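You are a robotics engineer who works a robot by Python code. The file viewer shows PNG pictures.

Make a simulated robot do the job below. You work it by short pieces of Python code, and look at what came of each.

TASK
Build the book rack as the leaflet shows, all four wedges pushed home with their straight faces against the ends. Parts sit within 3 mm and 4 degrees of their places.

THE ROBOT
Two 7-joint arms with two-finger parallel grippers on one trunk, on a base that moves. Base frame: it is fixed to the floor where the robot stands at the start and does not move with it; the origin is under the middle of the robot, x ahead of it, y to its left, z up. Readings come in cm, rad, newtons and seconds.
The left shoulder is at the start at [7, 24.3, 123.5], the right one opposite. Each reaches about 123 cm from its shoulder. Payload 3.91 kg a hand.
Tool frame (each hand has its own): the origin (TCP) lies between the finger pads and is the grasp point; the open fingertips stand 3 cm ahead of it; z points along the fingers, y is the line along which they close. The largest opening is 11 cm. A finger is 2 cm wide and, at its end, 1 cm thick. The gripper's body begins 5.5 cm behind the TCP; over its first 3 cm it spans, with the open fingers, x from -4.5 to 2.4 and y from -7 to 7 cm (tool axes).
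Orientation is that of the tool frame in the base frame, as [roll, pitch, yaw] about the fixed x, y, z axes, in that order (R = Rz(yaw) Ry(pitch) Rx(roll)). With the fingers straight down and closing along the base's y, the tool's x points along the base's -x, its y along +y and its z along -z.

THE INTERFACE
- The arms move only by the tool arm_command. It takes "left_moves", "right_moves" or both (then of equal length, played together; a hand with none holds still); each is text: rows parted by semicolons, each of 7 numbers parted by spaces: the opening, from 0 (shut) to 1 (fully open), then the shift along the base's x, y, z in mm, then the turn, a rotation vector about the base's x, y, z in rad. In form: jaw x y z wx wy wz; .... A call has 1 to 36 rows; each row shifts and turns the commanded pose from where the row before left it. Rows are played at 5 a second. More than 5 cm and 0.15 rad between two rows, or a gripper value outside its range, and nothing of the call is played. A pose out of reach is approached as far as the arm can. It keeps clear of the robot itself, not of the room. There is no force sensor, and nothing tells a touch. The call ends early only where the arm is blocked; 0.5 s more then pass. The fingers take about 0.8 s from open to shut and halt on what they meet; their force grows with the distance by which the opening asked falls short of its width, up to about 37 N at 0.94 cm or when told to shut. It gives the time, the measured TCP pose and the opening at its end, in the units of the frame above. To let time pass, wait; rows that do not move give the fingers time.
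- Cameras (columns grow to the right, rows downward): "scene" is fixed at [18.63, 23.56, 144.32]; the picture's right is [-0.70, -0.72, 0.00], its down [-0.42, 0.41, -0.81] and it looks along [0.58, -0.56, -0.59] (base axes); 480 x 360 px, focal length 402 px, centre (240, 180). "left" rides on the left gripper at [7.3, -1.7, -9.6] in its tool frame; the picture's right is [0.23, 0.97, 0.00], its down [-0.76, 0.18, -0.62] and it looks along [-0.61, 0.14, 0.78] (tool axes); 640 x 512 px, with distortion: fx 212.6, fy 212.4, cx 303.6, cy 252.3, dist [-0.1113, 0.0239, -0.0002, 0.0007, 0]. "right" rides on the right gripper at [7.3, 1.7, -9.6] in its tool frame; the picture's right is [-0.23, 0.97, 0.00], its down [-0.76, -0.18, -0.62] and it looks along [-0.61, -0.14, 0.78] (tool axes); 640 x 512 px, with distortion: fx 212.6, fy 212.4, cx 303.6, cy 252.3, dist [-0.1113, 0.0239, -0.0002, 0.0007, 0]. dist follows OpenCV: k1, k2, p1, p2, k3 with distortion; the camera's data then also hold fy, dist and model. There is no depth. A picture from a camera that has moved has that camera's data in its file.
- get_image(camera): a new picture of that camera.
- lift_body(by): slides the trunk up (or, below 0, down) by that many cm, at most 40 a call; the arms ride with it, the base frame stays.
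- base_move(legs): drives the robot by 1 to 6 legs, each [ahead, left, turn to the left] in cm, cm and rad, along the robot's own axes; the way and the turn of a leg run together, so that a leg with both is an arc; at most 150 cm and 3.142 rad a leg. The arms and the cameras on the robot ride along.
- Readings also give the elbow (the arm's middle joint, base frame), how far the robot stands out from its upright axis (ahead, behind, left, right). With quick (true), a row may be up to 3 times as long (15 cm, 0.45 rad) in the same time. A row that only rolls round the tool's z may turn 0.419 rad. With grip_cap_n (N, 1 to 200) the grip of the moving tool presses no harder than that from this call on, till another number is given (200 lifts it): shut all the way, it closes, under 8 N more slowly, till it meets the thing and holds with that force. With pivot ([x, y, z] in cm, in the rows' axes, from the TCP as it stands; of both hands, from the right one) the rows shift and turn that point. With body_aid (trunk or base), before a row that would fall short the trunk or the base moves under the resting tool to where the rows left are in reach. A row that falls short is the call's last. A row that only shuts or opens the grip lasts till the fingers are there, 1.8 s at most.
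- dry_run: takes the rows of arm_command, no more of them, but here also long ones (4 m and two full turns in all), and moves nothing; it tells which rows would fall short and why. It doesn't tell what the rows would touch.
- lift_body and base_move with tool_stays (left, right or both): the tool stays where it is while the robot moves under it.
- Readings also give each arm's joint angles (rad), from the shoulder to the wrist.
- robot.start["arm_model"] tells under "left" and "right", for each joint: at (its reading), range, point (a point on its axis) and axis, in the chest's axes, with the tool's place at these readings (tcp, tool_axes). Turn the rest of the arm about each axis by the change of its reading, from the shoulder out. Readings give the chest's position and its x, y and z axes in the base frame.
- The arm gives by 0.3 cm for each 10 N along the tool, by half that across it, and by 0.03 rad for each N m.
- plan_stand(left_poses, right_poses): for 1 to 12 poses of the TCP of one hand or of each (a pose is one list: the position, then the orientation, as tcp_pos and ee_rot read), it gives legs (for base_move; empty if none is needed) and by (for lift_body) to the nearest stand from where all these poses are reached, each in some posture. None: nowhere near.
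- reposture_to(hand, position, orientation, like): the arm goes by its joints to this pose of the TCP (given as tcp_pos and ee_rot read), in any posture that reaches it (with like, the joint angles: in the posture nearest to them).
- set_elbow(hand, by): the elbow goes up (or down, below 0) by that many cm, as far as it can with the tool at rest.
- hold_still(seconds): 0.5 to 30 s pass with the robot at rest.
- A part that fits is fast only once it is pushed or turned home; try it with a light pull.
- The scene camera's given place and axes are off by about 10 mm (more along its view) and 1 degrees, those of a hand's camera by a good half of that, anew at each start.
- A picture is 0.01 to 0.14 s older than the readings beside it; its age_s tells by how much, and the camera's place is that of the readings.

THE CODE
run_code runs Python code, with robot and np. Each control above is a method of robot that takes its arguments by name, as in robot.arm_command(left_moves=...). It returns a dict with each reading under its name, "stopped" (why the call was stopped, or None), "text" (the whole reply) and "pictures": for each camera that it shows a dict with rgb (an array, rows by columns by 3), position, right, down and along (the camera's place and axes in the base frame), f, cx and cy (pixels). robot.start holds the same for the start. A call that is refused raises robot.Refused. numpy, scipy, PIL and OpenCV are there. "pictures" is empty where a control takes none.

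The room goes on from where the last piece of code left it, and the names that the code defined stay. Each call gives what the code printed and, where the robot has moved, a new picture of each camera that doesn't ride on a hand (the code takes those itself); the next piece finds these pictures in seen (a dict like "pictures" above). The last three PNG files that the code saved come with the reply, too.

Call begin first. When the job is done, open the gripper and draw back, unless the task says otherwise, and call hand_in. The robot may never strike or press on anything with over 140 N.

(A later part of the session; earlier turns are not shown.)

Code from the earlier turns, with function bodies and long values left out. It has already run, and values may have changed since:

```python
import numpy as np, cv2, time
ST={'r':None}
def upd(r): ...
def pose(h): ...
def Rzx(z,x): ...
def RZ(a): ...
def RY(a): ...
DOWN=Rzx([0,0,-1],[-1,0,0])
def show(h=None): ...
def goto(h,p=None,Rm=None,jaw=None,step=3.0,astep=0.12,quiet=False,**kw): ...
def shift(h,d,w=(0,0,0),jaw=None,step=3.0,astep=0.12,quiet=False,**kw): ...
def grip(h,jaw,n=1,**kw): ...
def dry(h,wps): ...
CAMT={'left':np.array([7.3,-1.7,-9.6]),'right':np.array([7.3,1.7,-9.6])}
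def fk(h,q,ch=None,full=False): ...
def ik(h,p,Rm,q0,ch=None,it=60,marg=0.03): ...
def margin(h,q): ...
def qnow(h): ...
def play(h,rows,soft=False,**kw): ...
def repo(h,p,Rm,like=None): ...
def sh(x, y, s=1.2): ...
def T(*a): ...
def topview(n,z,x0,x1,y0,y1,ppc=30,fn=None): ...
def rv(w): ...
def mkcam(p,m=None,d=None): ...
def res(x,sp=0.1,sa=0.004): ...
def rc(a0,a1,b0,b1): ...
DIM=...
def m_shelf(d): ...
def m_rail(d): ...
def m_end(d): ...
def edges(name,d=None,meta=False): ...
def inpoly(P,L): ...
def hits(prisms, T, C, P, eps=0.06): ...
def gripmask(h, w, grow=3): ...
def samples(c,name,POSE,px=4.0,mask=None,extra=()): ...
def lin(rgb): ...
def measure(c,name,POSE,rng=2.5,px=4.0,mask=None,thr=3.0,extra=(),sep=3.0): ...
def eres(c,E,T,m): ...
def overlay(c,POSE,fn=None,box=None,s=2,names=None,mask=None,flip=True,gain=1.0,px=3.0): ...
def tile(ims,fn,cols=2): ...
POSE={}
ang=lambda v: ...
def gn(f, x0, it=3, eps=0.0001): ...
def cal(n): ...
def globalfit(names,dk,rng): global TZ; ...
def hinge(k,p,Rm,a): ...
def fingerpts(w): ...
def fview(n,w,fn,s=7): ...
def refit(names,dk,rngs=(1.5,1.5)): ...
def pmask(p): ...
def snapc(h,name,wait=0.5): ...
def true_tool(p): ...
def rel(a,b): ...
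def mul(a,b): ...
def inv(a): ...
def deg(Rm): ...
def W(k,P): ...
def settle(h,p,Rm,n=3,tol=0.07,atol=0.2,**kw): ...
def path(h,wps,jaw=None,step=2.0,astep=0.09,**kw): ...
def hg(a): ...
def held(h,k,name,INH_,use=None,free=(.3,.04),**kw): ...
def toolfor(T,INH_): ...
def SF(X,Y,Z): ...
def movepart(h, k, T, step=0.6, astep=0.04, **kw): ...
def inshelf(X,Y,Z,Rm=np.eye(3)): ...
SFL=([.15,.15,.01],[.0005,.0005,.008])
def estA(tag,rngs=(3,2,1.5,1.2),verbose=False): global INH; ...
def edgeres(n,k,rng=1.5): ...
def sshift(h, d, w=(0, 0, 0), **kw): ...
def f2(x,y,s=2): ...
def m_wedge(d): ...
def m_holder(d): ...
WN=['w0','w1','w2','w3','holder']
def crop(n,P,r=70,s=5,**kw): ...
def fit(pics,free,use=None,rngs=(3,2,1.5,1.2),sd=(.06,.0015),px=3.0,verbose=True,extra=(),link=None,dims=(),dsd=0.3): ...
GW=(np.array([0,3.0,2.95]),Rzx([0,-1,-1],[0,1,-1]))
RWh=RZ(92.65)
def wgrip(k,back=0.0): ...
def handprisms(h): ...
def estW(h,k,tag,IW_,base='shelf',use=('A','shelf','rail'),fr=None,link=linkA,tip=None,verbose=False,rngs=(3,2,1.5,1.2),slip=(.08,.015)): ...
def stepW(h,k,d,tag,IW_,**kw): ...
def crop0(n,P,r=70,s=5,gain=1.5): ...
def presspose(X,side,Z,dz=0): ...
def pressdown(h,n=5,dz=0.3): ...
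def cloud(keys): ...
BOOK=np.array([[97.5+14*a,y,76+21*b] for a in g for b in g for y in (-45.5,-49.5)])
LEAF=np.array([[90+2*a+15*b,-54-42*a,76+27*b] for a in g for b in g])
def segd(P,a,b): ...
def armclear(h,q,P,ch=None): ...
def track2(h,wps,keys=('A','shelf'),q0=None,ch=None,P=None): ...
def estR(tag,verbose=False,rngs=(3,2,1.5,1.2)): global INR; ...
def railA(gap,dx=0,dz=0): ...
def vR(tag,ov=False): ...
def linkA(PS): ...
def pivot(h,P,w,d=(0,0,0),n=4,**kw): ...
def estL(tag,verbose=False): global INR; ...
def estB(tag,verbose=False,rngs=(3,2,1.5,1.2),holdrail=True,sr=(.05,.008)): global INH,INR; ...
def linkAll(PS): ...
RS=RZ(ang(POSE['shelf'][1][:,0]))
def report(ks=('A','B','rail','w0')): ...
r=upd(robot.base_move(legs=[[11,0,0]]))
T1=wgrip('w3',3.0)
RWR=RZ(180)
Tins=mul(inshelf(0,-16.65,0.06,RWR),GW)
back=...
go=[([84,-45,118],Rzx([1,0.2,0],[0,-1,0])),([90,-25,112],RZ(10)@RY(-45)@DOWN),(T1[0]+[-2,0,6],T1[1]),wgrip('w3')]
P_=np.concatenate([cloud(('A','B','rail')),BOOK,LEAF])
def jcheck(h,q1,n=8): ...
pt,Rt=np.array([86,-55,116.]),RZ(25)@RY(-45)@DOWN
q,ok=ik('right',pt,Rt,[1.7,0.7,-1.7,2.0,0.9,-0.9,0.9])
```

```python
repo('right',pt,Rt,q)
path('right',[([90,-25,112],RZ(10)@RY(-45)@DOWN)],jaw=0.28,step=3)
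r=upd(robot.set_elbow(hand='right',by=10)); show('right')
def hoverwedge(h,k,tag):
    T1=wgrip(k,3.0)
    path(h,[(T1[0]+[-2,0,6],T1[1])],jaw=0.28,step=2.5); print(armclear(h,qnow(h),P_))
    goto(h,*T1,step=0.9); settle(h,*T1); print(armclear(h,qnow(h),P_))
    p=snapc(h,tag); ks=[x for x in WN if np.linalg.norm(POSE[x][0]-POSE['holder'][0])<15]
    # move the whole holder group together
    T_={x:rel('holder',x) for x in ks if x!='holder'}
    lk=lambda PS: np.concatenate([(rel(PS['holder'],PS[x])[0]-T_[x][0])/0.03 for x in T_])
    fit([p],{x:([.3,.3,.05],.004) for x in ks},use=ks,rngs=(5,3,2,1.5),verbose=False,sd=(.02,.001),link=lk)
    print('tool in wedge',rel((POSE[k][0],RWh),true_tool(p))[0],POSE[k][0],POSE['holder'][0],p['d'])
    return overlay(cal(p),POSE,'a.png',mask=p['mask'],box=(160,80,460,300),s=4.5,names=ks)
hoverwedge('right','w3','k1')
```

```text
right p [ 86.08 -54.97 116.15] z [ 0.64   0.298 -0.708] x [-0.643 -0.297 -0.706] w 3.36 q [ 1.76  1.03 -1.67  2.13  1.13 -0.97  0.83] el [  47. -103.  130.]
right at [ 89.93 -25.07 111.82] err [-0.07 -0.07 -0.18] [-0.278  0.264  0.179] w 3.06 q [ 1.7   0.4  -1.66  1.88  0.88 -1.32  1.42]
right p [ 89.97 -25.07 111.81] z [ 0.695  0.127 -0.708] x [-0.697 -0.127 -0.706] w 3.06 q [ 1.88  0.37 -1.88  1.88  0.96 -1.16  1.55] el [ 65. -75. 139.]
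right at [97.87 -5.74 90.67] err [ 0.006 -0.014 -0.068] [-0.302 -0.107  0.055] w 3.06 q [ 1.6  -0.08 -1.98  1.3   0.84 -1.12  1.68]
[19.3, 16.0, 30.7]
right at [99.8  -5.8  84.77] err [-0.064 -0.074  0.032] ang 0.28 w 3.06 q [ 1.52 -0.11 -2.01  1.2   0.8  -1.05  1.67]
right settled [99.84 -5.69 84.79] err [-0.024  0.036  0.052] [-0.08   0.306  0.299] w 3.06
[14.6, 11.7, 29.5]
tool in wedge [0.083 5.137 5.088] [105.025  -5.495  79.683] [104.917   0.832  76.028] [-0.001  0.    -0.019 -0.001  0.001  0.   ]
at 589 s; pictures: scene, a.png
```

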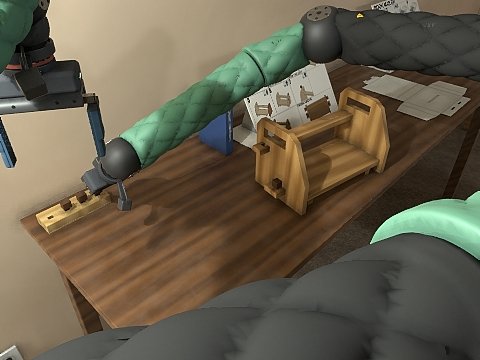

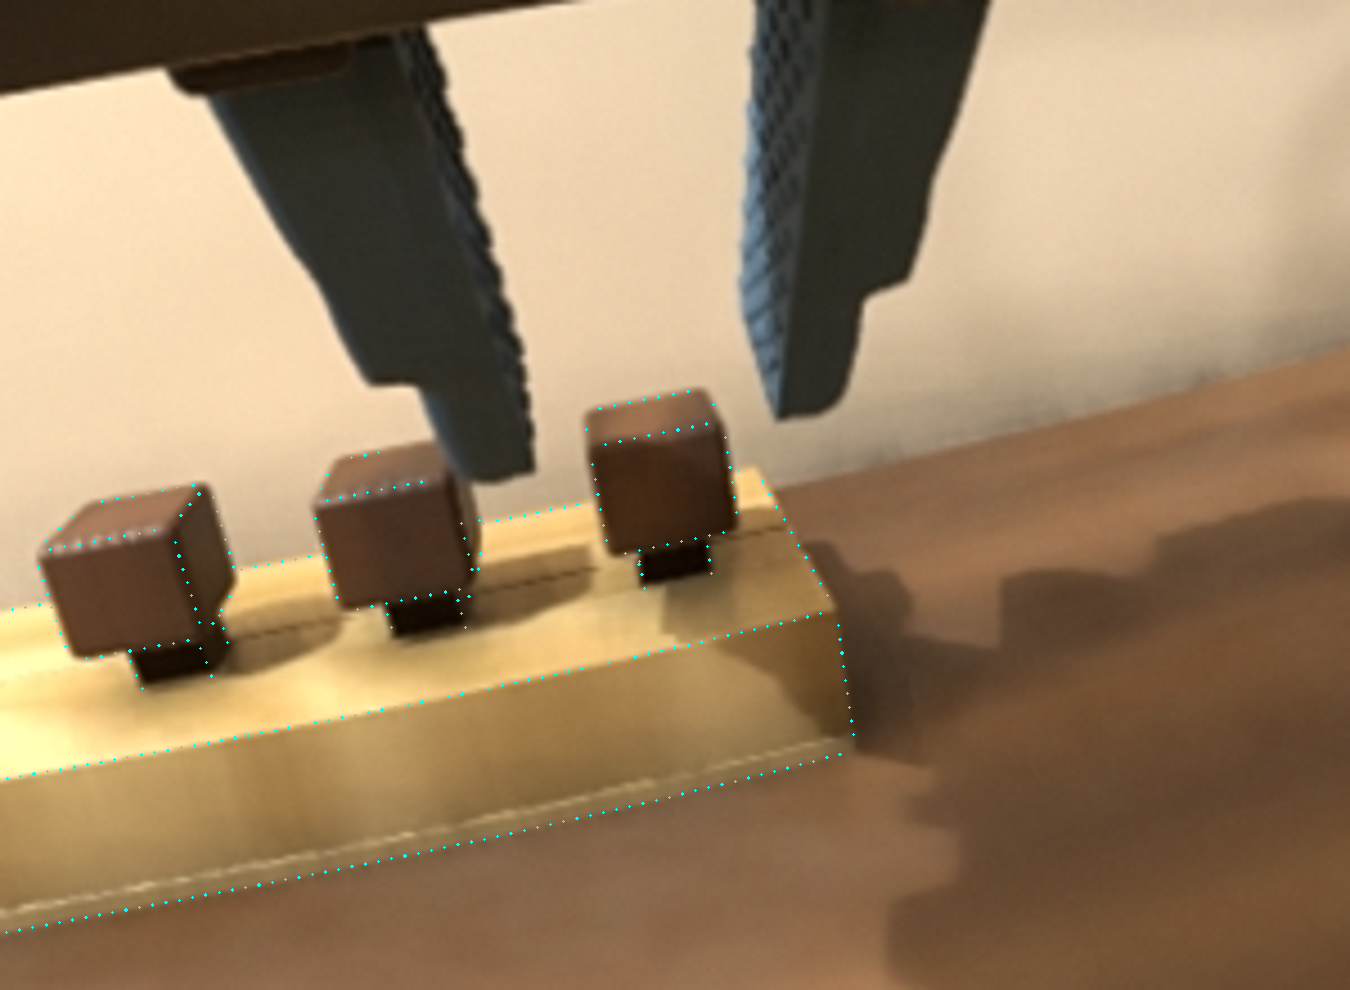

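```python
s5,c5=np.sin(np.radians(52)),np.cos(np.radians(52))
GW=(np.array([0,3.15,2.8]),Rzx([0,-s5,-c5],[0,c5,-s5]))
def takewedge(h,k,tag):
    T1=wgrip(k,2.5); goto(h,*T1,step=0.6,astep=0.04,quiet=True)
    T0=wgrip(k); goto(h,*T0,step=0.6); settle(h,*T0)
    p=snapc(h,tag+'a'); ks=[x for x in WN if np.linalg.norm(POSE[x][0]-POSE['holder'][0])<15]
    fit([p],{x:(.05,.005) for x in ks},use=ks,rngs=(3,2,1.5),verbose=False,sd=(.05,.001))
    r_=rel((POSE[k][0],RWh),true_tool(p))[0]; print('tool in wedge',r_)
    assert np.abs(r_-GW[0]).max()<0.25
    grip(h,0.0); I=rel(true_tool(p),k); I=(I[0]*[1,0,1],I[1])
    shift(h,[0,0,4.5],step=0.7)
    p=snapc(h,tag+'b'); POSE[k]=mul(true_tool(p),I)
    fit([p],{k:(.08,.015)},use=ks,rngs=(3,2,1.5),verbose=False); I=rel(true_tool(p),k); print('in hand',inv(I)[0])
    overlay(cal(p),POSE,'a.png',mask=p['mask'],box=(200,80,440,280),s=4.5,names=ks)
    return I
IW=takewedge('right','w3','k2')
```

```text
right at [101.94  -5.59  82.49] err [0.062 0.051 0.007] ang 0.13 w 3.06 q [ 1.49 -0.13 -2.05  1.14  0.65 -1.02  1.77]
right settled [101.91  -5.68  82.52] err [ 0.032 -0.039  0.037] [ 0.017  0.091 -0.126] w 3.06
tool in wedge [0.083 3.158 2.756]
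right width 2.09
right at [101.9  -5.6  87.1] moved [0.01 0.09 4.6 ] turn [-0.033 -0.059  0.069] w 2.09
in hand [0.05  3.09  2.773]
at 596 s; pictures: scene, a.png
```

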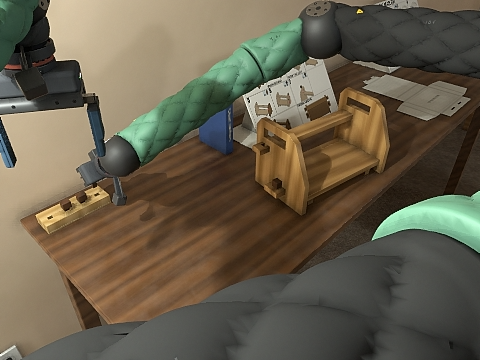

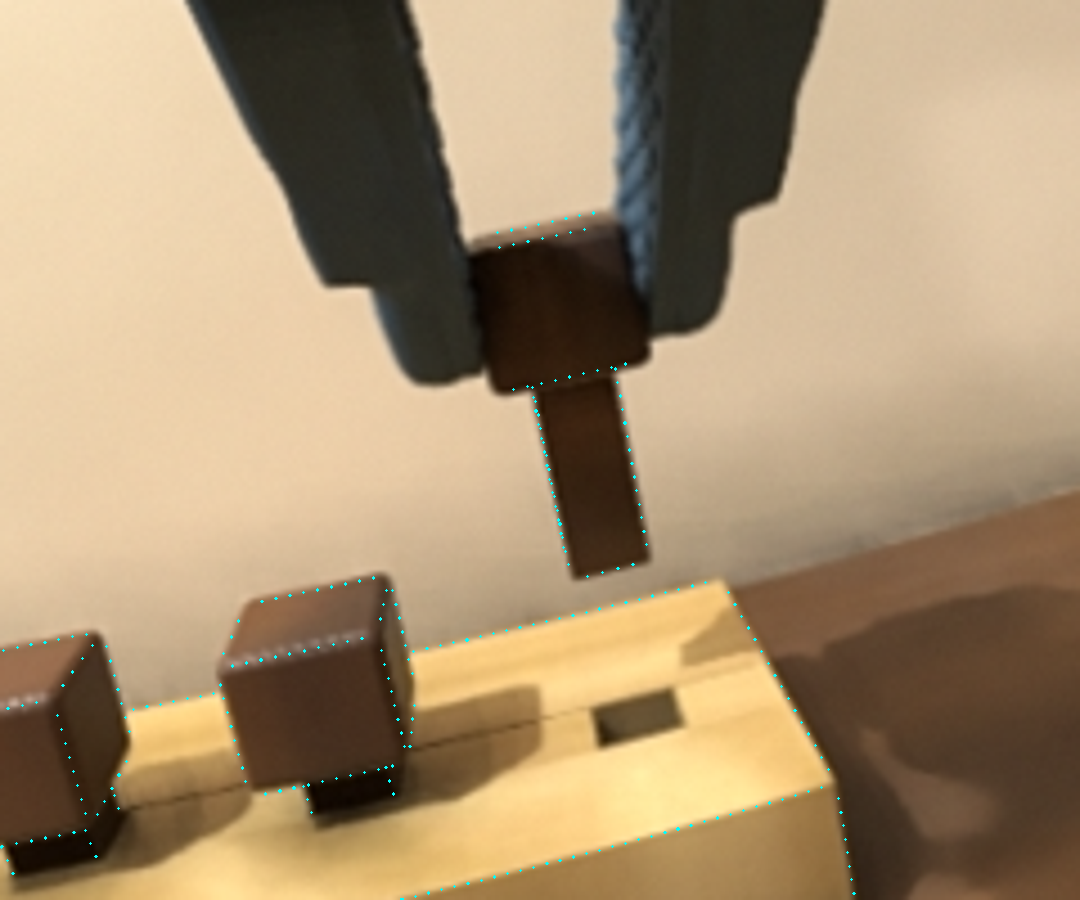

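```python
Tw=toolfor(inshelf(0,-21.0,6.0,RWR),IW)
back=[(pose('right')[0]+[-5,0,10],pose('right')[1]),([86,-20,112],RZ(10)@RY(-50)@DOWN),([78,-62,113],RZ(50)@RY(-50)@DOWN),(Tw[0]+[0,-7,20],Tw[1]),(Tw[0]+[0,-3,4],Tw[1]),Tw]
track2('right',back,keys=('A','B','rail'))
path('right',back,step=2.5,astep=0.09)
Rl=RS@RZ(-25)@RY(-50)@DOWN; pl=SF(-25,-19.5,12)-Rl@CAMT['left']; print(rel('shelf',(pl,Rl))[0],pl-19*Rl[:,2])
wl=[([68,-30,114],RZ(-30)@RY(-20)@DOWN),([58,-65,108],Rl),(pl+[-1,2,6],Rl),(pl,Rl)]
track2('left',wl,keys=('A','B','rail')); dry('left',wl)
```

```text
ok [ 1.67 -0.06 -1.97  1.38  0.76 -1.16  1.75] marg 0.31 el [ 70. -51. 127.] clear [18.1 14.9 30.4]
ok [ 1.9   0.29 -1.9   1.92  0.87 -1.21  1.7 ] marg 0.40 el [ 67. -70. 139.] clear [25.6 20.1 24.5]
ok [ 2.25  1.23 -2.31  2.19  1.72 -0.5  -0.02] marg 0.26 el [  34. -108.  135.] clear [32.8 22.5 16.2]
ok [ 2.2   1.64 -2.21  1.87  2.39 -1.29 -1.32] marg 0.28 el [  17. -112.  121.] clear [44.6 22.8 15.6]
ok [ 2.04  1.54 -2.41  1.88  2.45 -0.99 -1.56] marg 0.15 el [  21. -112.  123.] clear [46.  21.2 12. ]
ok [ 1.98  1.48 -2.46  1.89  2.51 -0.87 -1.63] marg 0.11 el [  24. -112.  124.] clear [45.1 17.2  7.8]
right at [ 68.19 -82.04  89.15] err [ 0.151  0.211 -0.058] [ 0.032  0.3   -0.169] w 2.09 q [ 1.64  1.5  -2.08  1.91  2.43 -0.88 -1.56]
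[-13.367 -23.059  11.413] [ 42.603 -71.893 104.053]
ok [ 1.72  0.73 -1.54  2.29  1.44 -1.42  1.05] marg 0.22 el [ 58.  23. 130.] clear [56.3 33.8 24.1]
ok [ 1.63  0.   -1.68  2.16  0.69 -1.51  1.68] marg 0.20 el [ 70. -14. 126.] clear [32.2 24.9 19.6]
ok [ 1.51 -0.26 -1.8   1.91  0.57 -1.5   1.75] marg 0.14 el [ 67. -28. 120.] clear [18.7 17.8 13. ]
ok [ 1.45 -0.3  -1.88  1.82  0.51 -1.44  1.77] marg 0.11 el [ 66. -29. 116.] clear [15.3 14.4  9.8]
every row is in reach
at 609 s; pictures: scene
```

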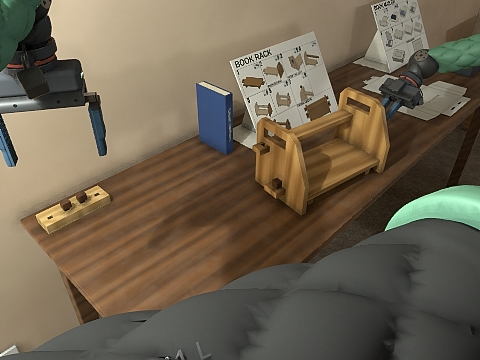

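```python
pl=SF(-27,-19.5,12.5)-Rl@CAMT['left']
wl=[([68,-30,114],RZ(-30)@RY(-20)@DOWN),([58,-65,108],Rl),(pl+[-1,2,6],Rl),(pl,Rl)]
path('left',wl,step=3,astep=0.1)
USE=['A','B','shelf','rail']
def estW(h,k,tag,IW_,hole,verbose=False,rngs=(3,2,1.5,1.2),slip=(.06,.012),both=True):
    o='right' if h=='left' else 'left'
    ph=snapc(h,tag+h[0]); pics=[ph]
    if both: pics.append(snapc(o,tag+o[0],0))
    POSE[k]=mul(true_tool(ph),IW_); s0=POSE['shelf']
    f={'shelf':SFL,'rail':(.15,.008),'B':(.15,.008),'A':(.15,.008)}; f[k]=slip
    fit(pics,f,use=USE+[k],rngs=rngs,extra=[handprisms(h)],link=linkAll,verbose=verbose)
    t_,R_=rel(holeT(hole),k); n=rel(true_tool(ph),k); ds=rel(s0,'shelf')
    print(k,'at',t_,'rot',deg(R_),'tip',t_+R_@[0,0,-DIM['bl']],'| slip',n[0]-IW_[0],deg(n[1]@IW_[1].T),'| shelf',ds[0][:2])
    return n,t_+R_@[0,0,-DIM['bl']]
def holeT(hole):
    part,side=hole; return mul(POSE[part],(np.array([0,side*16.6,0.]),np.eye(3) if side>0 else RZ(180)))
HB=('shelf',-1)
IW,tip=estW('right','w3','k3',IW,HB,True,rngs=(5,3,2,1.5))
Pw=W('w3',[0,0.5,-1])
tile([crop('k3l',Pw,40,7,gain=1.4),crop('k3r',Pw,70,4,gain=1.4),crop0('k3l',Pw,25,11.2,1.4)],'a.png')
```

```text
left at [ 53.08 -79.51  92.28] err [ 0.121 -0.144 -0.059] [ 0.01  -0.232 -0.064] w 10.99 q [ 1.46 -0.3  -1.88  1.87  0.5  -1.49  1.8 ]
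0:A n12 0.15 | 0:B n189 0.14 | 0:shelf n63 0.27 | 0:rail n7 0.61 | 0:w3 n37 0.10 | 1:A n38 0.09 | 1:B n135 0.23 | 1:shelf n204 0.42 | 1:rail n91 0.12 | 1:w3 n14 0.30
 pic 0 [-0.004 -0.045 -0.029] [-0.002  0.013 -0.001]
 pic 1 [-0.033  0.026  0.041] [ 0.045 -0.008  0.031]
  shelf moved [0.1   0.131 0.001] [-0.007  0.     0.13 ] sd [0.046 0.05  0.01 ] [0.027 0.028 0.124]
  rail moved [0.03  0.001 0.033] [-0.022 -0.013  0.138] sd [0.069 0.132 0.025] [0.095 0.305 0.229]
  B moved [0.138 0.131 0.049] [ 0.255 -0.097 -0.07 ] sd [0.04  0.038 0.024] [0.118 0.117 0.116]
  A moved [ 0.034  0.085 -0.044] [-0.301 -0.037  0.049] sd [0.077 0.076 0.034] [0.188 0.177 0.328]
  w3 moved [-0.011 -0.037 -0.037] [-0.08  -0.125 -0.071] sd [0.038 0.041 0.029] [0.52  0.531 0.67 ]
w3 at [-0.036  4.522  5.888] rot [-0.055 -0.2   -0.267] tip [-0.025  4.519  2.628] | slip [0.001 0.007 0.01 ] [ 0.148  0.057 -0.071] | shelf [0.083 0.142]
at 618 s; pictures: scene, a.png
```

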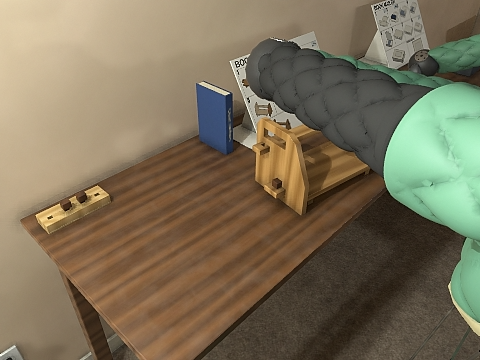

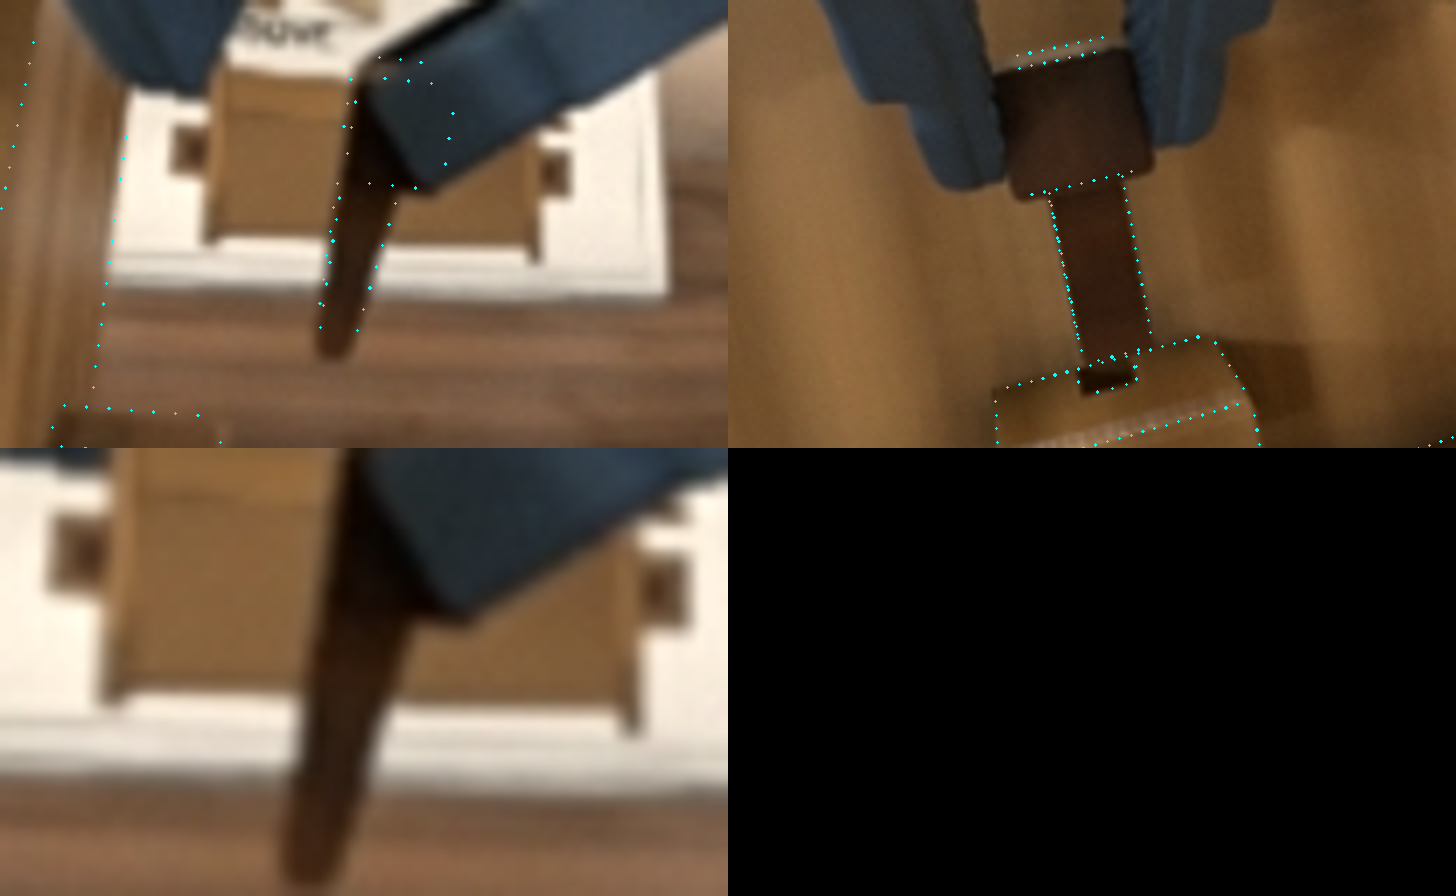

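```python
def hT(hole,x,y,z): return mul(holeT(hole),(np.array([x,y,z],float),np.eye(3)))
def hshift(h,hole,d,w=(0,0,0),**kw):
    Rh_=holeT(hole)[1]; return shift(h,Rh_@np.asarray(d,float),Rh_@np.radians(w),quiet=True,**kw)
def alignW(h,k,tag,hole,I):
    movepart(h,k,hT(hole,0,1.0,4.3),step=0.8); I,tip=estW(h,k,tag,I,hole)
    movepart(h,k,hT(hole,0,0.3,3.65),step=0.25); I,tip=estW(h,k,tag,I,hole)
    for i in range(4):
        e=np.array([0,0.22,0.2])-tip
        if abs(e[0])<0.03 and abs(e[1])<0.1: break
        e[2]=np.clip(e[2],-0.1,0.1); hshift(h,hole,e*0.85,step=0.1); I,tip=estW(h,k,tag,I,hole)
    return I,tip
def vW(tag,h,hole,z=1.0,fn='a.png'):
    Pw=hT(hole,0,0.5,z)[0]; o='r' if h=='left' else 'l'
    tile([crop0(tag+o,Pw,26,10.5,1.7),crop0(tag+h[0],Pw,42,6.5,1.7),crop(tag+o,Pw,26,10.5,gain=1.7),crop(tag+h[0],Pw,42,6.5,gain=1.7)],fn)
IW,tip=alignW('right','w3','k4',HB,IW); vW('k4','right',HB)
```

```text
w3 at [0.066 1.023 4.33 ] rot [0.377 0.158 0.223] tip [0.057 1.044 1.07 ] | slip [-0.005  0.018  0.008] [ 0.035  0.134 -0.112] | shelf [-0.003  0.043]
w3 at [-0.068  0.297  3.633] rot [-0.592  0.024 -0.356] tip [-0.069  0.263  0.374] | slip [-0.017 -0.009  0.017] [ 0.038 -0.117  0.031] | shelf [ 0.052 -0.031]
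w3 at [-0.009  0.241  3.538] rot [-0.553  0.143 -0.191] tip [-0.017  0.21   0.278] | slip [-0.01   0.01   0.017] [-0.011  0.037 -0.146] | shelf [-0.041  0.054]
at 623 s; pictures: scene, a.png
```

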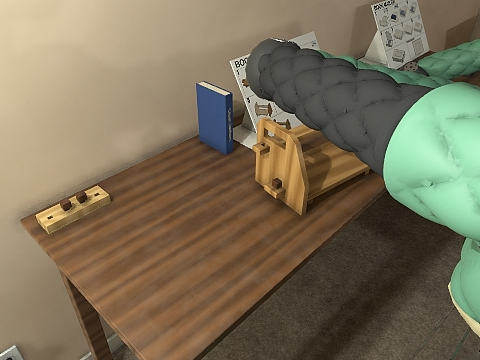

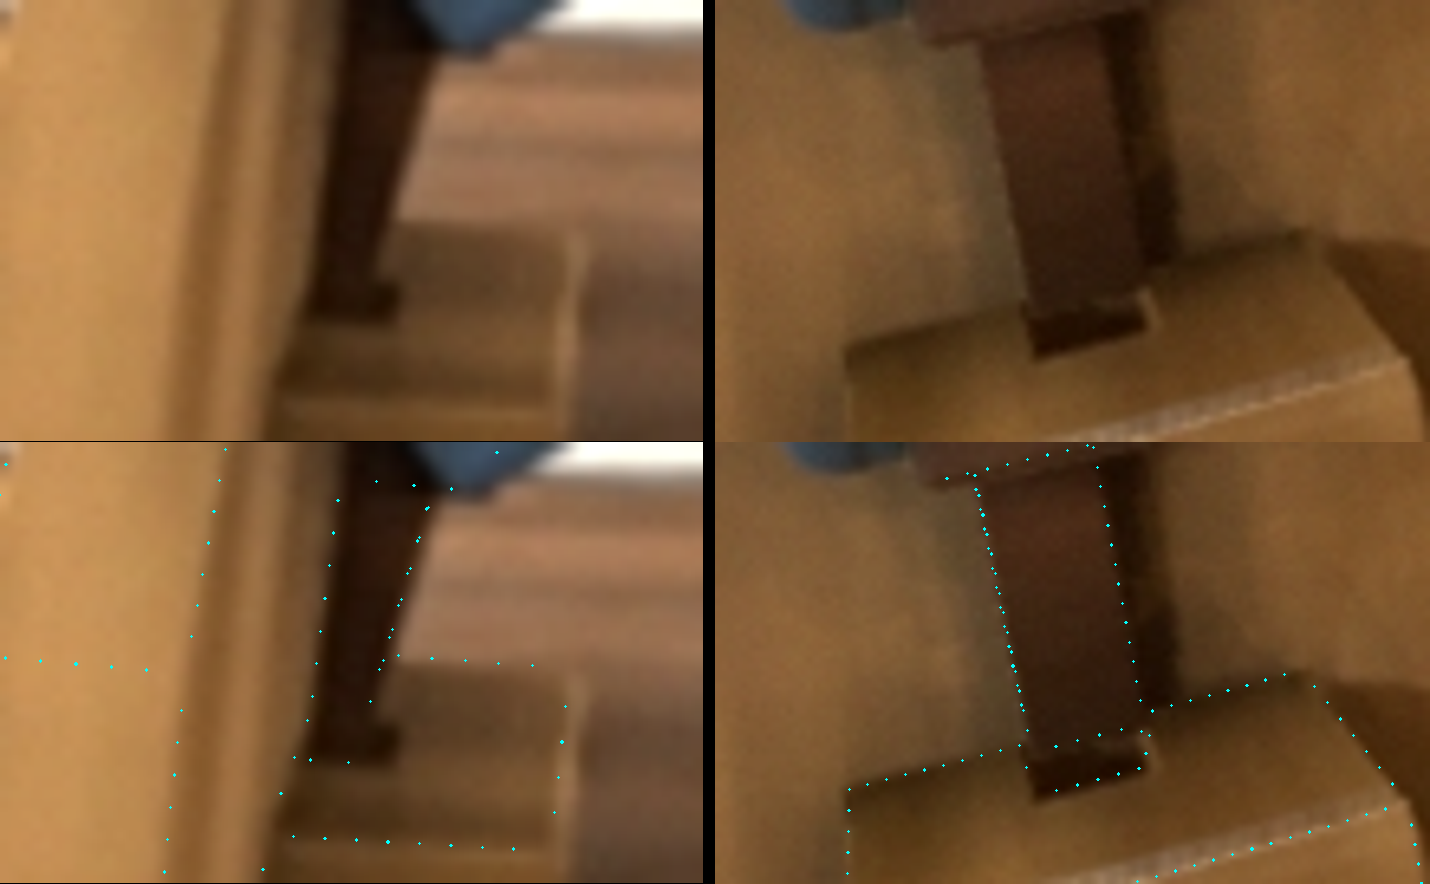

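```python
def sinkW(h,k,tag,hole,I,tip):
    z=tip[2]; hshift(h,hole,(0,0,-0.7),step=0.12); I,tip=estW(h,k,tag,I,hole)
    if tip[2]>-0.2: print('did not enter'); return I,tip,False
    for dz in (1.0,1.0,0.6):
        z=tip[2]; hshift(h,hole,(-0.6*tip[0],np.clip(0.7*(0.07-tip[1]),-.1,.1),-dz),step=0.15); I,tip=estW(h,k,tag,I,hole)
        if z-tip[2]<dz-0.3: print('binds'); return I,tip,False
    for i in range(5):
        z=tip[2]; hshift(h,hole,(0,0,-0.2),step=0.08); I,tip=estW(h,k,tag,I,hole)
        if z-tip[2]<0.05 and tip[2]<-3.05: break
    hshift(h,hole,(0,0,-0.3),step=0.08); I,tip=estW(h,k,tag,I,hole)
    return I,tip,True
IW,tip,ok=sinkW('right','w3','k5',HB,IW,tip); vW('k5','right',HB)
```

```text
w3 at [0.083 0.242 2.761] rot [-0.566  0.155 -0.15 ] tip [ 0.074  0.21  -0.498] | slip [ 0.014  0.006 -0.015] [-0.028  0.018 -0.03 ] | shelf [ 0.015 -0.035]
w3 at [0.063 0.222 1.846] rot [-0.551  0.185 -0.078] tip [ 0.052  0.191 -1.414] | slip [ 0.012  0.011 -0.026] [-0.012  0.008 -0.038] | shelf [ 0.011 -0.005]
w3 at [0.018 0.074 0.876] rot [-0.272  0.35   0.1  ] tip [-0.001  0.059 -2.384] | slip [ 0.002  0.007 -0.004] [-0.045 -0.021 -0.023] | shelf [ 0.01  -0.068]
w3 at [0.104 0.097 0.299] rot [0.09  0.283 0.121] tip [ 0.088  0.102 -2.961] | slip [ 0.033  0.053 -0.024] [-0.018  0.305  0.025] | shelf [-0.006  0.023]
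w3 at [0.106 0.092 0.091] rot [ 0.083  0.459 -0.022] tip [ 0.08   0.096 -3.169] | slip [ 0.021 -0.    -0.012] [ 0.031  0.074 -0.077] | shelf [-0.001 -0.013]
w3 at [0.053 0.234 0.057] rot [-0.318  0.623  0.17 ] tip [ 0.017  0.216 -3.202] | slip [ 0.025 -0.009  0.017] [ 0.101 -0.362 -0.123] | shelf [0.023 0.056]
w3 at [0.019 0.311 0.083] rot [-0.329  0.671  0.208] tip [-0.019  0.293 -3.177] | slip [-0.004 -0.02  -0.048] [0.05  0.317 0.015] | shelf [-0.006  0.076]
at 635 s; pictures: scene, a.png
```

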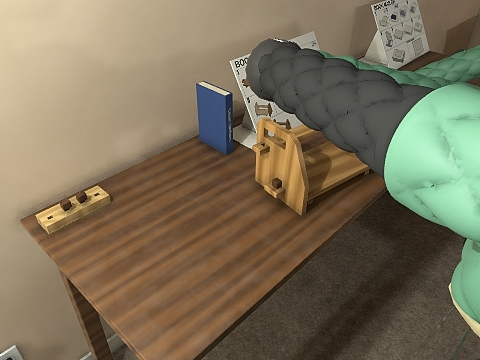

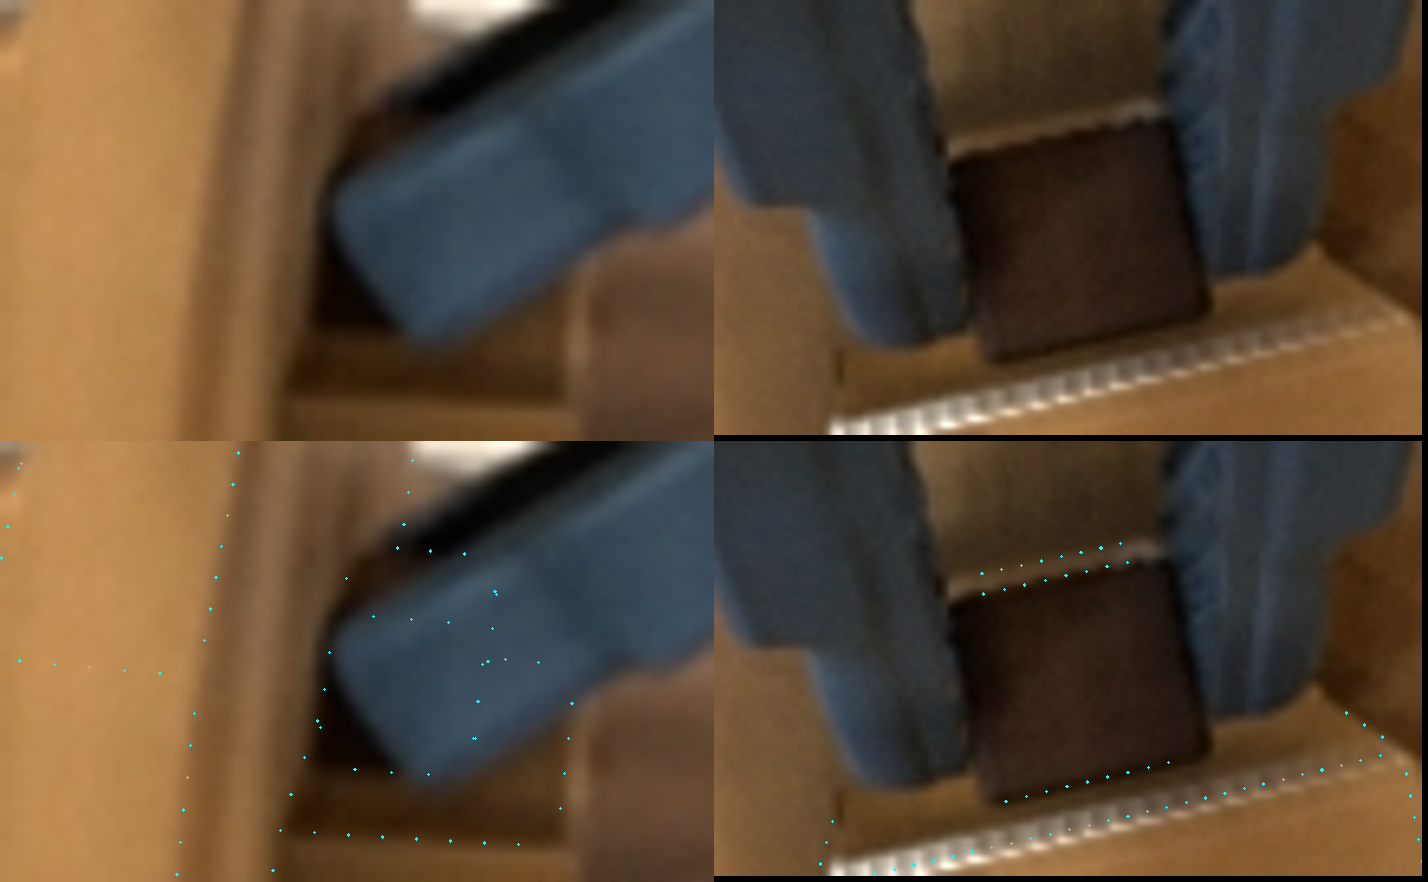

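```python
def checkW(h,k,tag,hole,others=()):
    o='right' if h=='left' else 'left'
    ph=snapc(h,tag+h[0]); po=snapc(o,tag+o[0],0)
    POSE[k]=hT(hole,0,0.05,0.07)
    f={'shelf':SFL,'rail':(.15,.008),'B':(.15,.008),'A':(.15,.008),k:(.15,.02)}
    fit([ph,po],f,use=USE+[k],rngs=(3,2,1.5,1.2),extra=[handprisms(h)],link=linkAll,verbose=False)
    t_,R_=rel(holeT(hole),k); print(k,'sits',t_,deg(R_)); report(('A','B','rail'))
def releaseW(h,hole):
    hshift(h,hole,(0,0,0.35),step=0.1); grip(h,0.3,n=3); hshift(h,hole,(0,3.5,2.5),step=0.8)
def pressW(h,hole,depth=1.2):
    s=np.sin(np.radians(60)); Rp=Rzx([0,-s,-.5],[0,.5,-s])
    T=lambda dz: mul(holeT(hole),(np.array([0,3.35,4.37+dz]),Rp))
    goto(h,*T(1.3),jaw=0.0,step=1,astep=0.06,quiet=True); settle(h,*T(0.5))
    z0=pose(h)[0].copy()
    for i in range(4):
        hshift(h,hole,(0,0,-depth/4),step=0.1); print('cmd %.2f'%(-(i+1)*depth/4),'moved',holeT(hole)[1].T@(pose(h)[0]-z0))
    hshift(h,hole,(0,0,depth+0.7),step=0.4); grip(h,0.0); hshift(h,hole,(0,3,1.0),step=1,jaw=0.5)
releaseW('right',HB); checkW('right','w3','k6',HB)
pressW('right',HB); checkW('right','w3','k7',HB); vW('k7','right',HB)
```

```text
right width 3.27
w3 sits [0.013 0.172 0.035] [ 0.025  0.052 -0.075]
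A [ 0.001 15.801 -4.418] [-0.102 -0.005  0.094]
B [ -0.009 -15.875  -4.452] [ 0.194 -0.093 -0.053]
rail [ 6.209 -0.169  9.568] [-0.005  0.083 -0.03 ]
right settled [ 69.01 -77.91  85.21] err [ 0.25  -0.006 -0.087] [0.232 0.12  0.151] w 0.0
cmd -0.30 moved [ 0.17 -0.07 -0.29]
cmd -0.60 moved [ 0.149 -0.063 -0.5  ]
cmd -0.90 moved [ 0.074  0.059 -0.55 ]
cmd -1.20 moved [ 0.082  0.07  -0.59 ]
right width 0.0
w3 sits [-0.02   0.181  0.033] [-0.004 -0.17   0.086]
A [ 0.002 15.815 -4.414] [-0.046 -0.015  0.113]
B [ -0.01  -15.898  -4.453] [ 0.143 -0.095 -0.022]
rail [ 6.212 -0.161  9.573] [ 0.005  0.094 -0.034]
at 649 s; pictures: scene, a.png
```

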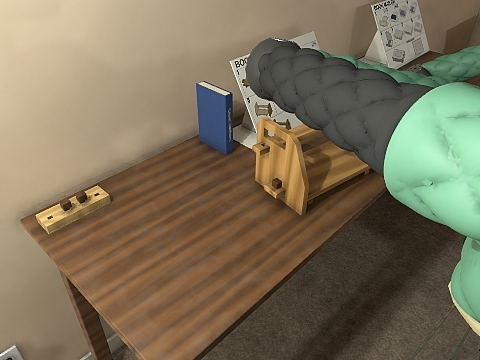

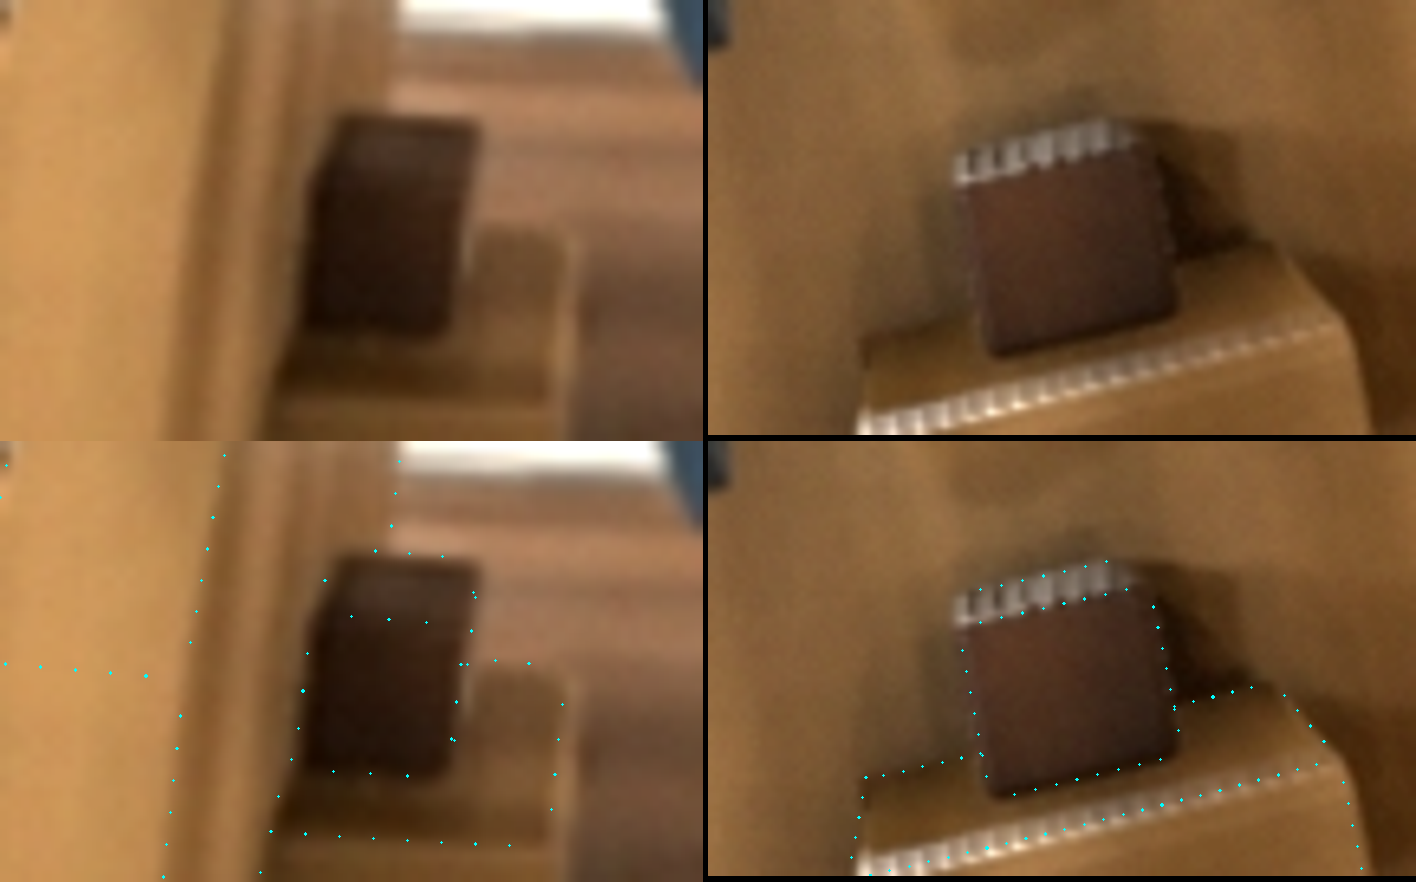

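```python
def parkleft():
    p0,R0=pose('left')
    path('left',[(p0+[-1,2,7],R0),([58,-65,110],Rl),([68,-30,115],RZ(-30)@RY(-20)@DOWN),([71,10,116],RZ(-30)@DOWN)],step=3,astep=0.1)
parkleft()
p0,R0=pose('right')
go=[(p0+[0,-5,6],R0),(p0+[0,-7,24],R0),([78,-62,114],RZ(50)@RY(-50)@DOWN),([90,-25,112],RZ(10)@RY(-50)@DOWN)]
track2('right',go,keys=('A','B','rail'))
path('right',go,step=3,astep=0.1); show('right')
if ST['r']['right_elbow'][2]<136: upd(robot.set_elbow(hand='right',by=139-ST['r']['right_elbow'][2])); show('right')
hoverwedge('right','w2','m1')
```

```text
left at [ 70.97  10.   115.92] err [-0.03  0.   -0.08] [-0.084  0.38  -0.114] w 10.99 q [ 1.66  1.34 -1.45  2.08  1.7  -1.75  0.23]
ok [ 1.46  1.52 -1.88  1.81  2.64 -1.02 -1.74] marg 0.21 el [  22. -113.  123.] clear [45.6 18.9  9.3]
ok [ 1.64  1.61 -1.71  1.86  2.58 -1.22 -1.44] marg 0.24 el [  17. -113.  124.] clear [46.6 23.9 14.2]
ok [ 1.76  1.29 -1.74  2.18  1.6  -0.67  0.03] marg 0.32 el [  34. -110.  127.] clear [42.4 23.6 16.5]
ok [ 1.67  0.4  -1.68  1.88  0.76 -1.3   1.47] marg 0.31 el [ 67. -77. 129.] clear [23.8 22.8 16.5]
right at [ 90.02 -24.62 112.11] err [0.02 0.38 0.11] [-0.267  0.107  0.287] w 5.52 q [ 1.67  0.41 -1.66  1.9   0.77 -1.32  1.46]
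right p [ 90.02 -24.62 112.11] z [ 0.753  0.134 -0.645] x [-0.634 -0.118 -0.764] w 5.52 q [ 1.67  0.41 -1.66  1.9   0.77 -1.32  1.46] el [ 67. -77. 128.]
right p [ 90.2  -24.7  111.94] z [ 0.753  0.136 -0.643] x [-0.633 -0.116 -0.766] w 5.52 q [ 1.91  0.36 -1.93  1.9   0.86 -1.14  1.64] el [ 65. -75. 140.]
right at [97.29 -1.64 90.28] err [-0.015 -0.055 -0.004] [-0.085 -0.143 -0.04 ] w 3.14 q [ 1.59 -0.16 -2.01  1.26  0.72 -1.14  1.78]
[17.5, 16.1, 33.8]
right at [99.12 -1.61 84.2 ] err [-0.185 -0.025 -0.084] ang 0.22 w 3.14 q [ 1.49 -0.19 -2.04  1.13  0.66 -1.07  1.78]
right settled [99.34 -1.49 84.46] err [0.035 0.095 0.176] [-0.234  0.021 -0.049] w 3.14
[13.5, 12.6, 32.9]
tool in wedge [-0.003  5.478  4.782] [104.812  -1.235  79.662] [104.925   0.882  76.06 ] [ 0.    -0.001 -0.006 -0.     0.    -0.   ]
at 674 s; pictures: scene, a.png
```

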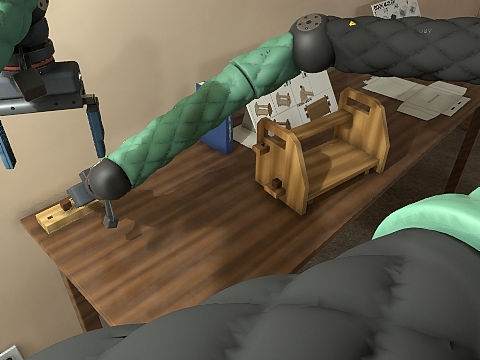

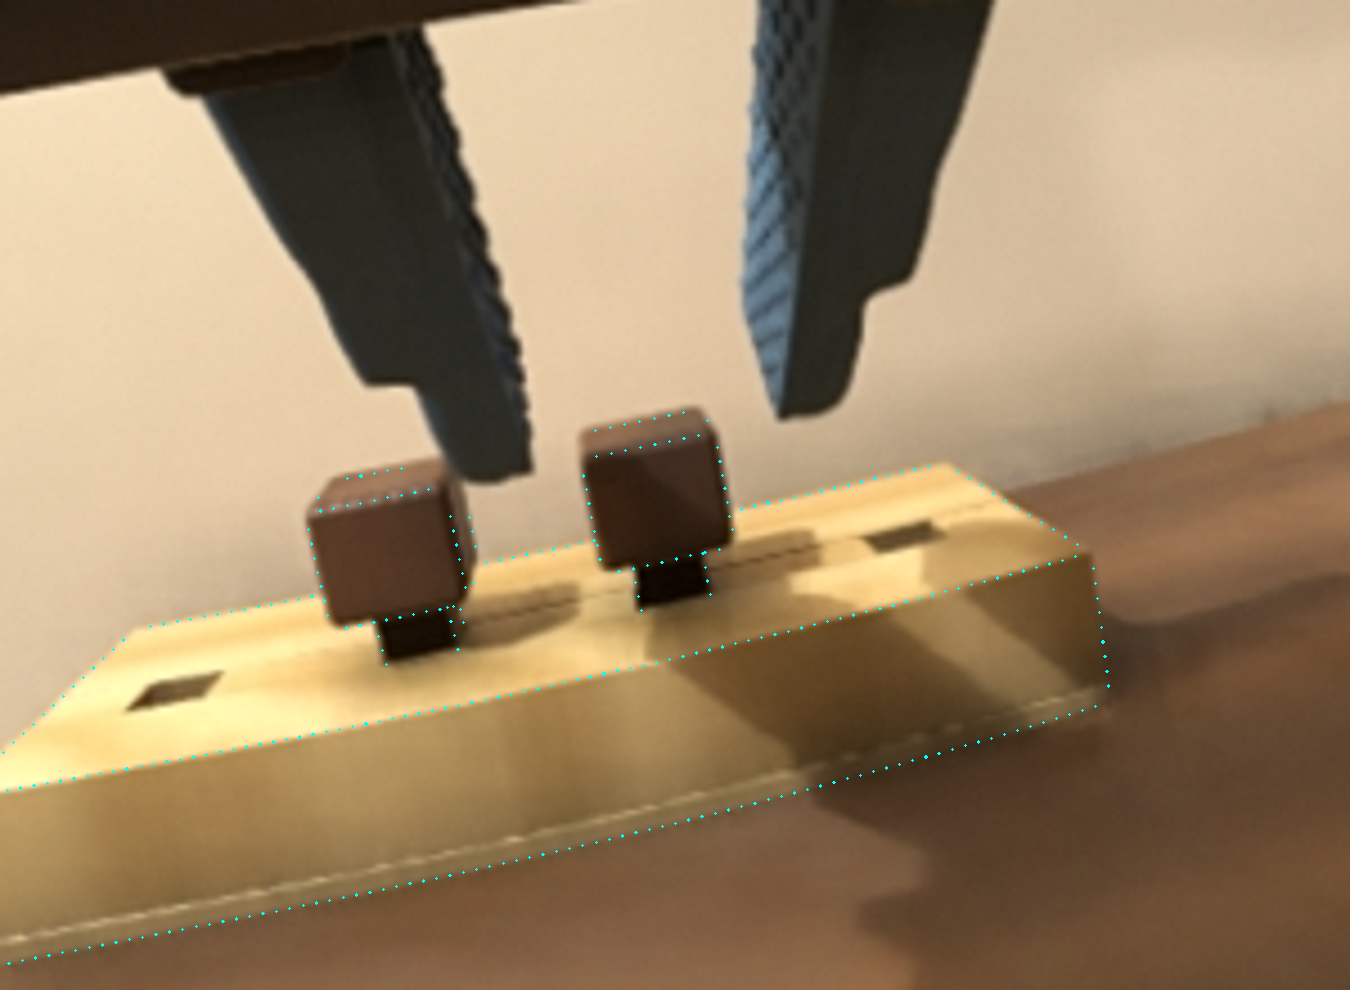

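```python
IW=takewedge('right','w2','m2')
HU=('rail',-1)
Tw=toolfor(hT(HU,0,4.5,6.0),IW)
back=[(pose('right')[0]+[-5,0,10],pose('right')[1]),([86,-20,112],RZ(10)@RY(-50)@DOWN),([78,-62,114],RZ(50)@RY(-50)@DOWN),(Tw[0]+[0,-7,13],Tw[1]),(Tw[0]+[0,-3,3],Tw[1]),Tw]
track2('right',back,keys=('A','B','rail'))
path('right',back,step=2.5,astep=0.09)
pl=SF(-21,-19.8,22)-Rl@CAMT['left']; print(rel('shelf',(pl,Rl))[0])
wl=[([68,-30,116],RZ(-30)@RY(-20)@DOWN),([58,-65,114],Rl),(pl+[-2,2,5],Rl),(pl,Rl)]
track2('left',wl,keys=('A','B','rail'))
path('left',wl,step=3,astep=0.1)
IW,tip=estW('right','w2','m3',IW,HU,True,rngs=(4,3,2,1.5))
Pw=W('w2',[0,0.5,-2])
tile([crop('m3l',Pw,60,4.6,gain=1.4),crop('m3r',Pw,70,4,gain=1.4)],'b.png')
```

```text
right at [101.77  -1.6   82.56] err [ 0.105 -0.22   0.098] ang 0.27 w 3.14 q [ 1.46 -0.21 -2.05  1.03  0.66 -1.01  1.74]
right settled [101.69  -1.38  82.42] err [ 0.025  0.    -0.042] [ 0.186  0.27  -0.072] w 3.14
tool in wedge [0.058 3.143 2.733]
right width 2.09
right at [101.7   -1.45  86.9 ] moved [ 0.   -0.08  4.48] turn [-0.029 -0.173 -0.045] w 2.09
in hand [-0.029  3.103  2.819]
ok [ 1.66 -0.14 -1.97  1.3   0.8  -1.16  1.74] marg 0.23 el [ 69. -47. 126.] clear [16.8 15.9 34.2]
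ok [ 1.91  0.29 -1.9   1.92  0.88 -1.21  1.7 ] marg 0.32 el [ 66. -70. 139.] clear [23.9 20.9 24.3]
ok [ 2.25  1.24 -2.27  2.18  1.74 -0.53 -0.02] marg 0.29 el [  34. -108.  134.] clear [32.9 22.9 16.6]
ok [ 2.15  1.5  -2.16  1.73  2.46 -1.31 -1.36] marg 0.32 el [  23. -112.  125.] clear [44.3 24.1 17.2]
ok [ 2.03  1.46 -2.24  1.78  2.48 -1.12 -1.46] marg 0.32 el [  25. -111.  125.] clear [44.9 25.1 15.2]
ok [ 1.99  1.43 -2.27  1.81  2.49 -1.03 -1.48] marg 0.30 el [  27. -111.  125.] clear [44.3 21.  11.1]
right at [ 74.5  -82.92  98.85] err [0.138 0.084 0.031] [ 0.312  0.079 -0.31 ] w 2.09 q [ 1.75  1.45 -2.    1.84  2.43 -1.02 -1.43]
[ -9.369 -23.365  21.415]
ok [ 1.68  0.73 -1.46  2.28  1.45 -1.48  1.04] marg 0.22 el [ 59.  23. 129.] clear [56.  35.5 25.8]
ok [ 1.67  0.01 -1.59  2.16  0.77 -1.54  1.64] marg 0.21 el [ 70. -14. 129.] clear [34.6 29.1 23. ]
ok [ 1.6  -0.23 -1.68  1.89  0.68 -1.49  1.66] marg 0.17 el [ 68. -26. 125.] clear [23.9 23.2 16.6]
ok [ 1.55 -0.26 -1.75  1.81  0.63 -1.43  1.66] marg 0.14 el [ 67. -28. 122.] clear [21.  19.8 11.7]
left at [ 59.02 -80.12 102.01] err [0.033 0.003 0.17 ] [-0.123  0.053  0.366] w 10.99 q [ 1.56 -0.25 -1.74  1.85  0.62 -1.46  1.68]
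0:A n16 0.62 | 0:B n237 0.18 | 0:shelf n25 0.51 | 0:rail n53 0.21 | 0:w2 n50 0.08 | 1:B n212 0.38 | 1:shelf n95 0.19 | 1:rail n215 0.25 | 1:w2 n13 0.13
 pic 0 [-0.011  0.004  0.043] [0.063 0.059 0.092]
 pic 1 [-0.004 -0.017  0.075] [ 0.104 -0.055 -0.084]
  shelf moved [ 0.041 -0.163 -0.004] [-0.005  0.001  0.063] sd [0.047 0.043 0.01 ] [0.028 0.028 0.114]
  rail moved [ 0.061  0.075 -0.03 ] [-0.026 -0.451  0.137] sd [0.052 0.064 0.027] [0.099 0.208 0.137]
  B moved [0.09  0.079 0.024] [0.117 0.004 0.071] sd [0.042 0.04  0.024] [0.081 0.095 0.099]
  A moved [ 0.043 -0.096 -0.013] [ 0.035  0.037 -0.048] sd [0.071 0.096 0.039] [0.436 0.185 0.364]
  w2 moved [-0.023  0.029  0.027] [ 0.152  0.057 -0.123] sd [0.037 0.04  0.029] [0.478 0.463 0.661]
w2 at [-0.09   4.471  6.09 ] rot [-0.527 -0.566 -0.831] tip [-0.058  4.441  2.831] | slip [0.002 0.006 0.028] [ 0.158 -0.092  0.143] | shelf [ 0.06  -0.157]
at 703 s; pictures: scene, a.png, b.png
```

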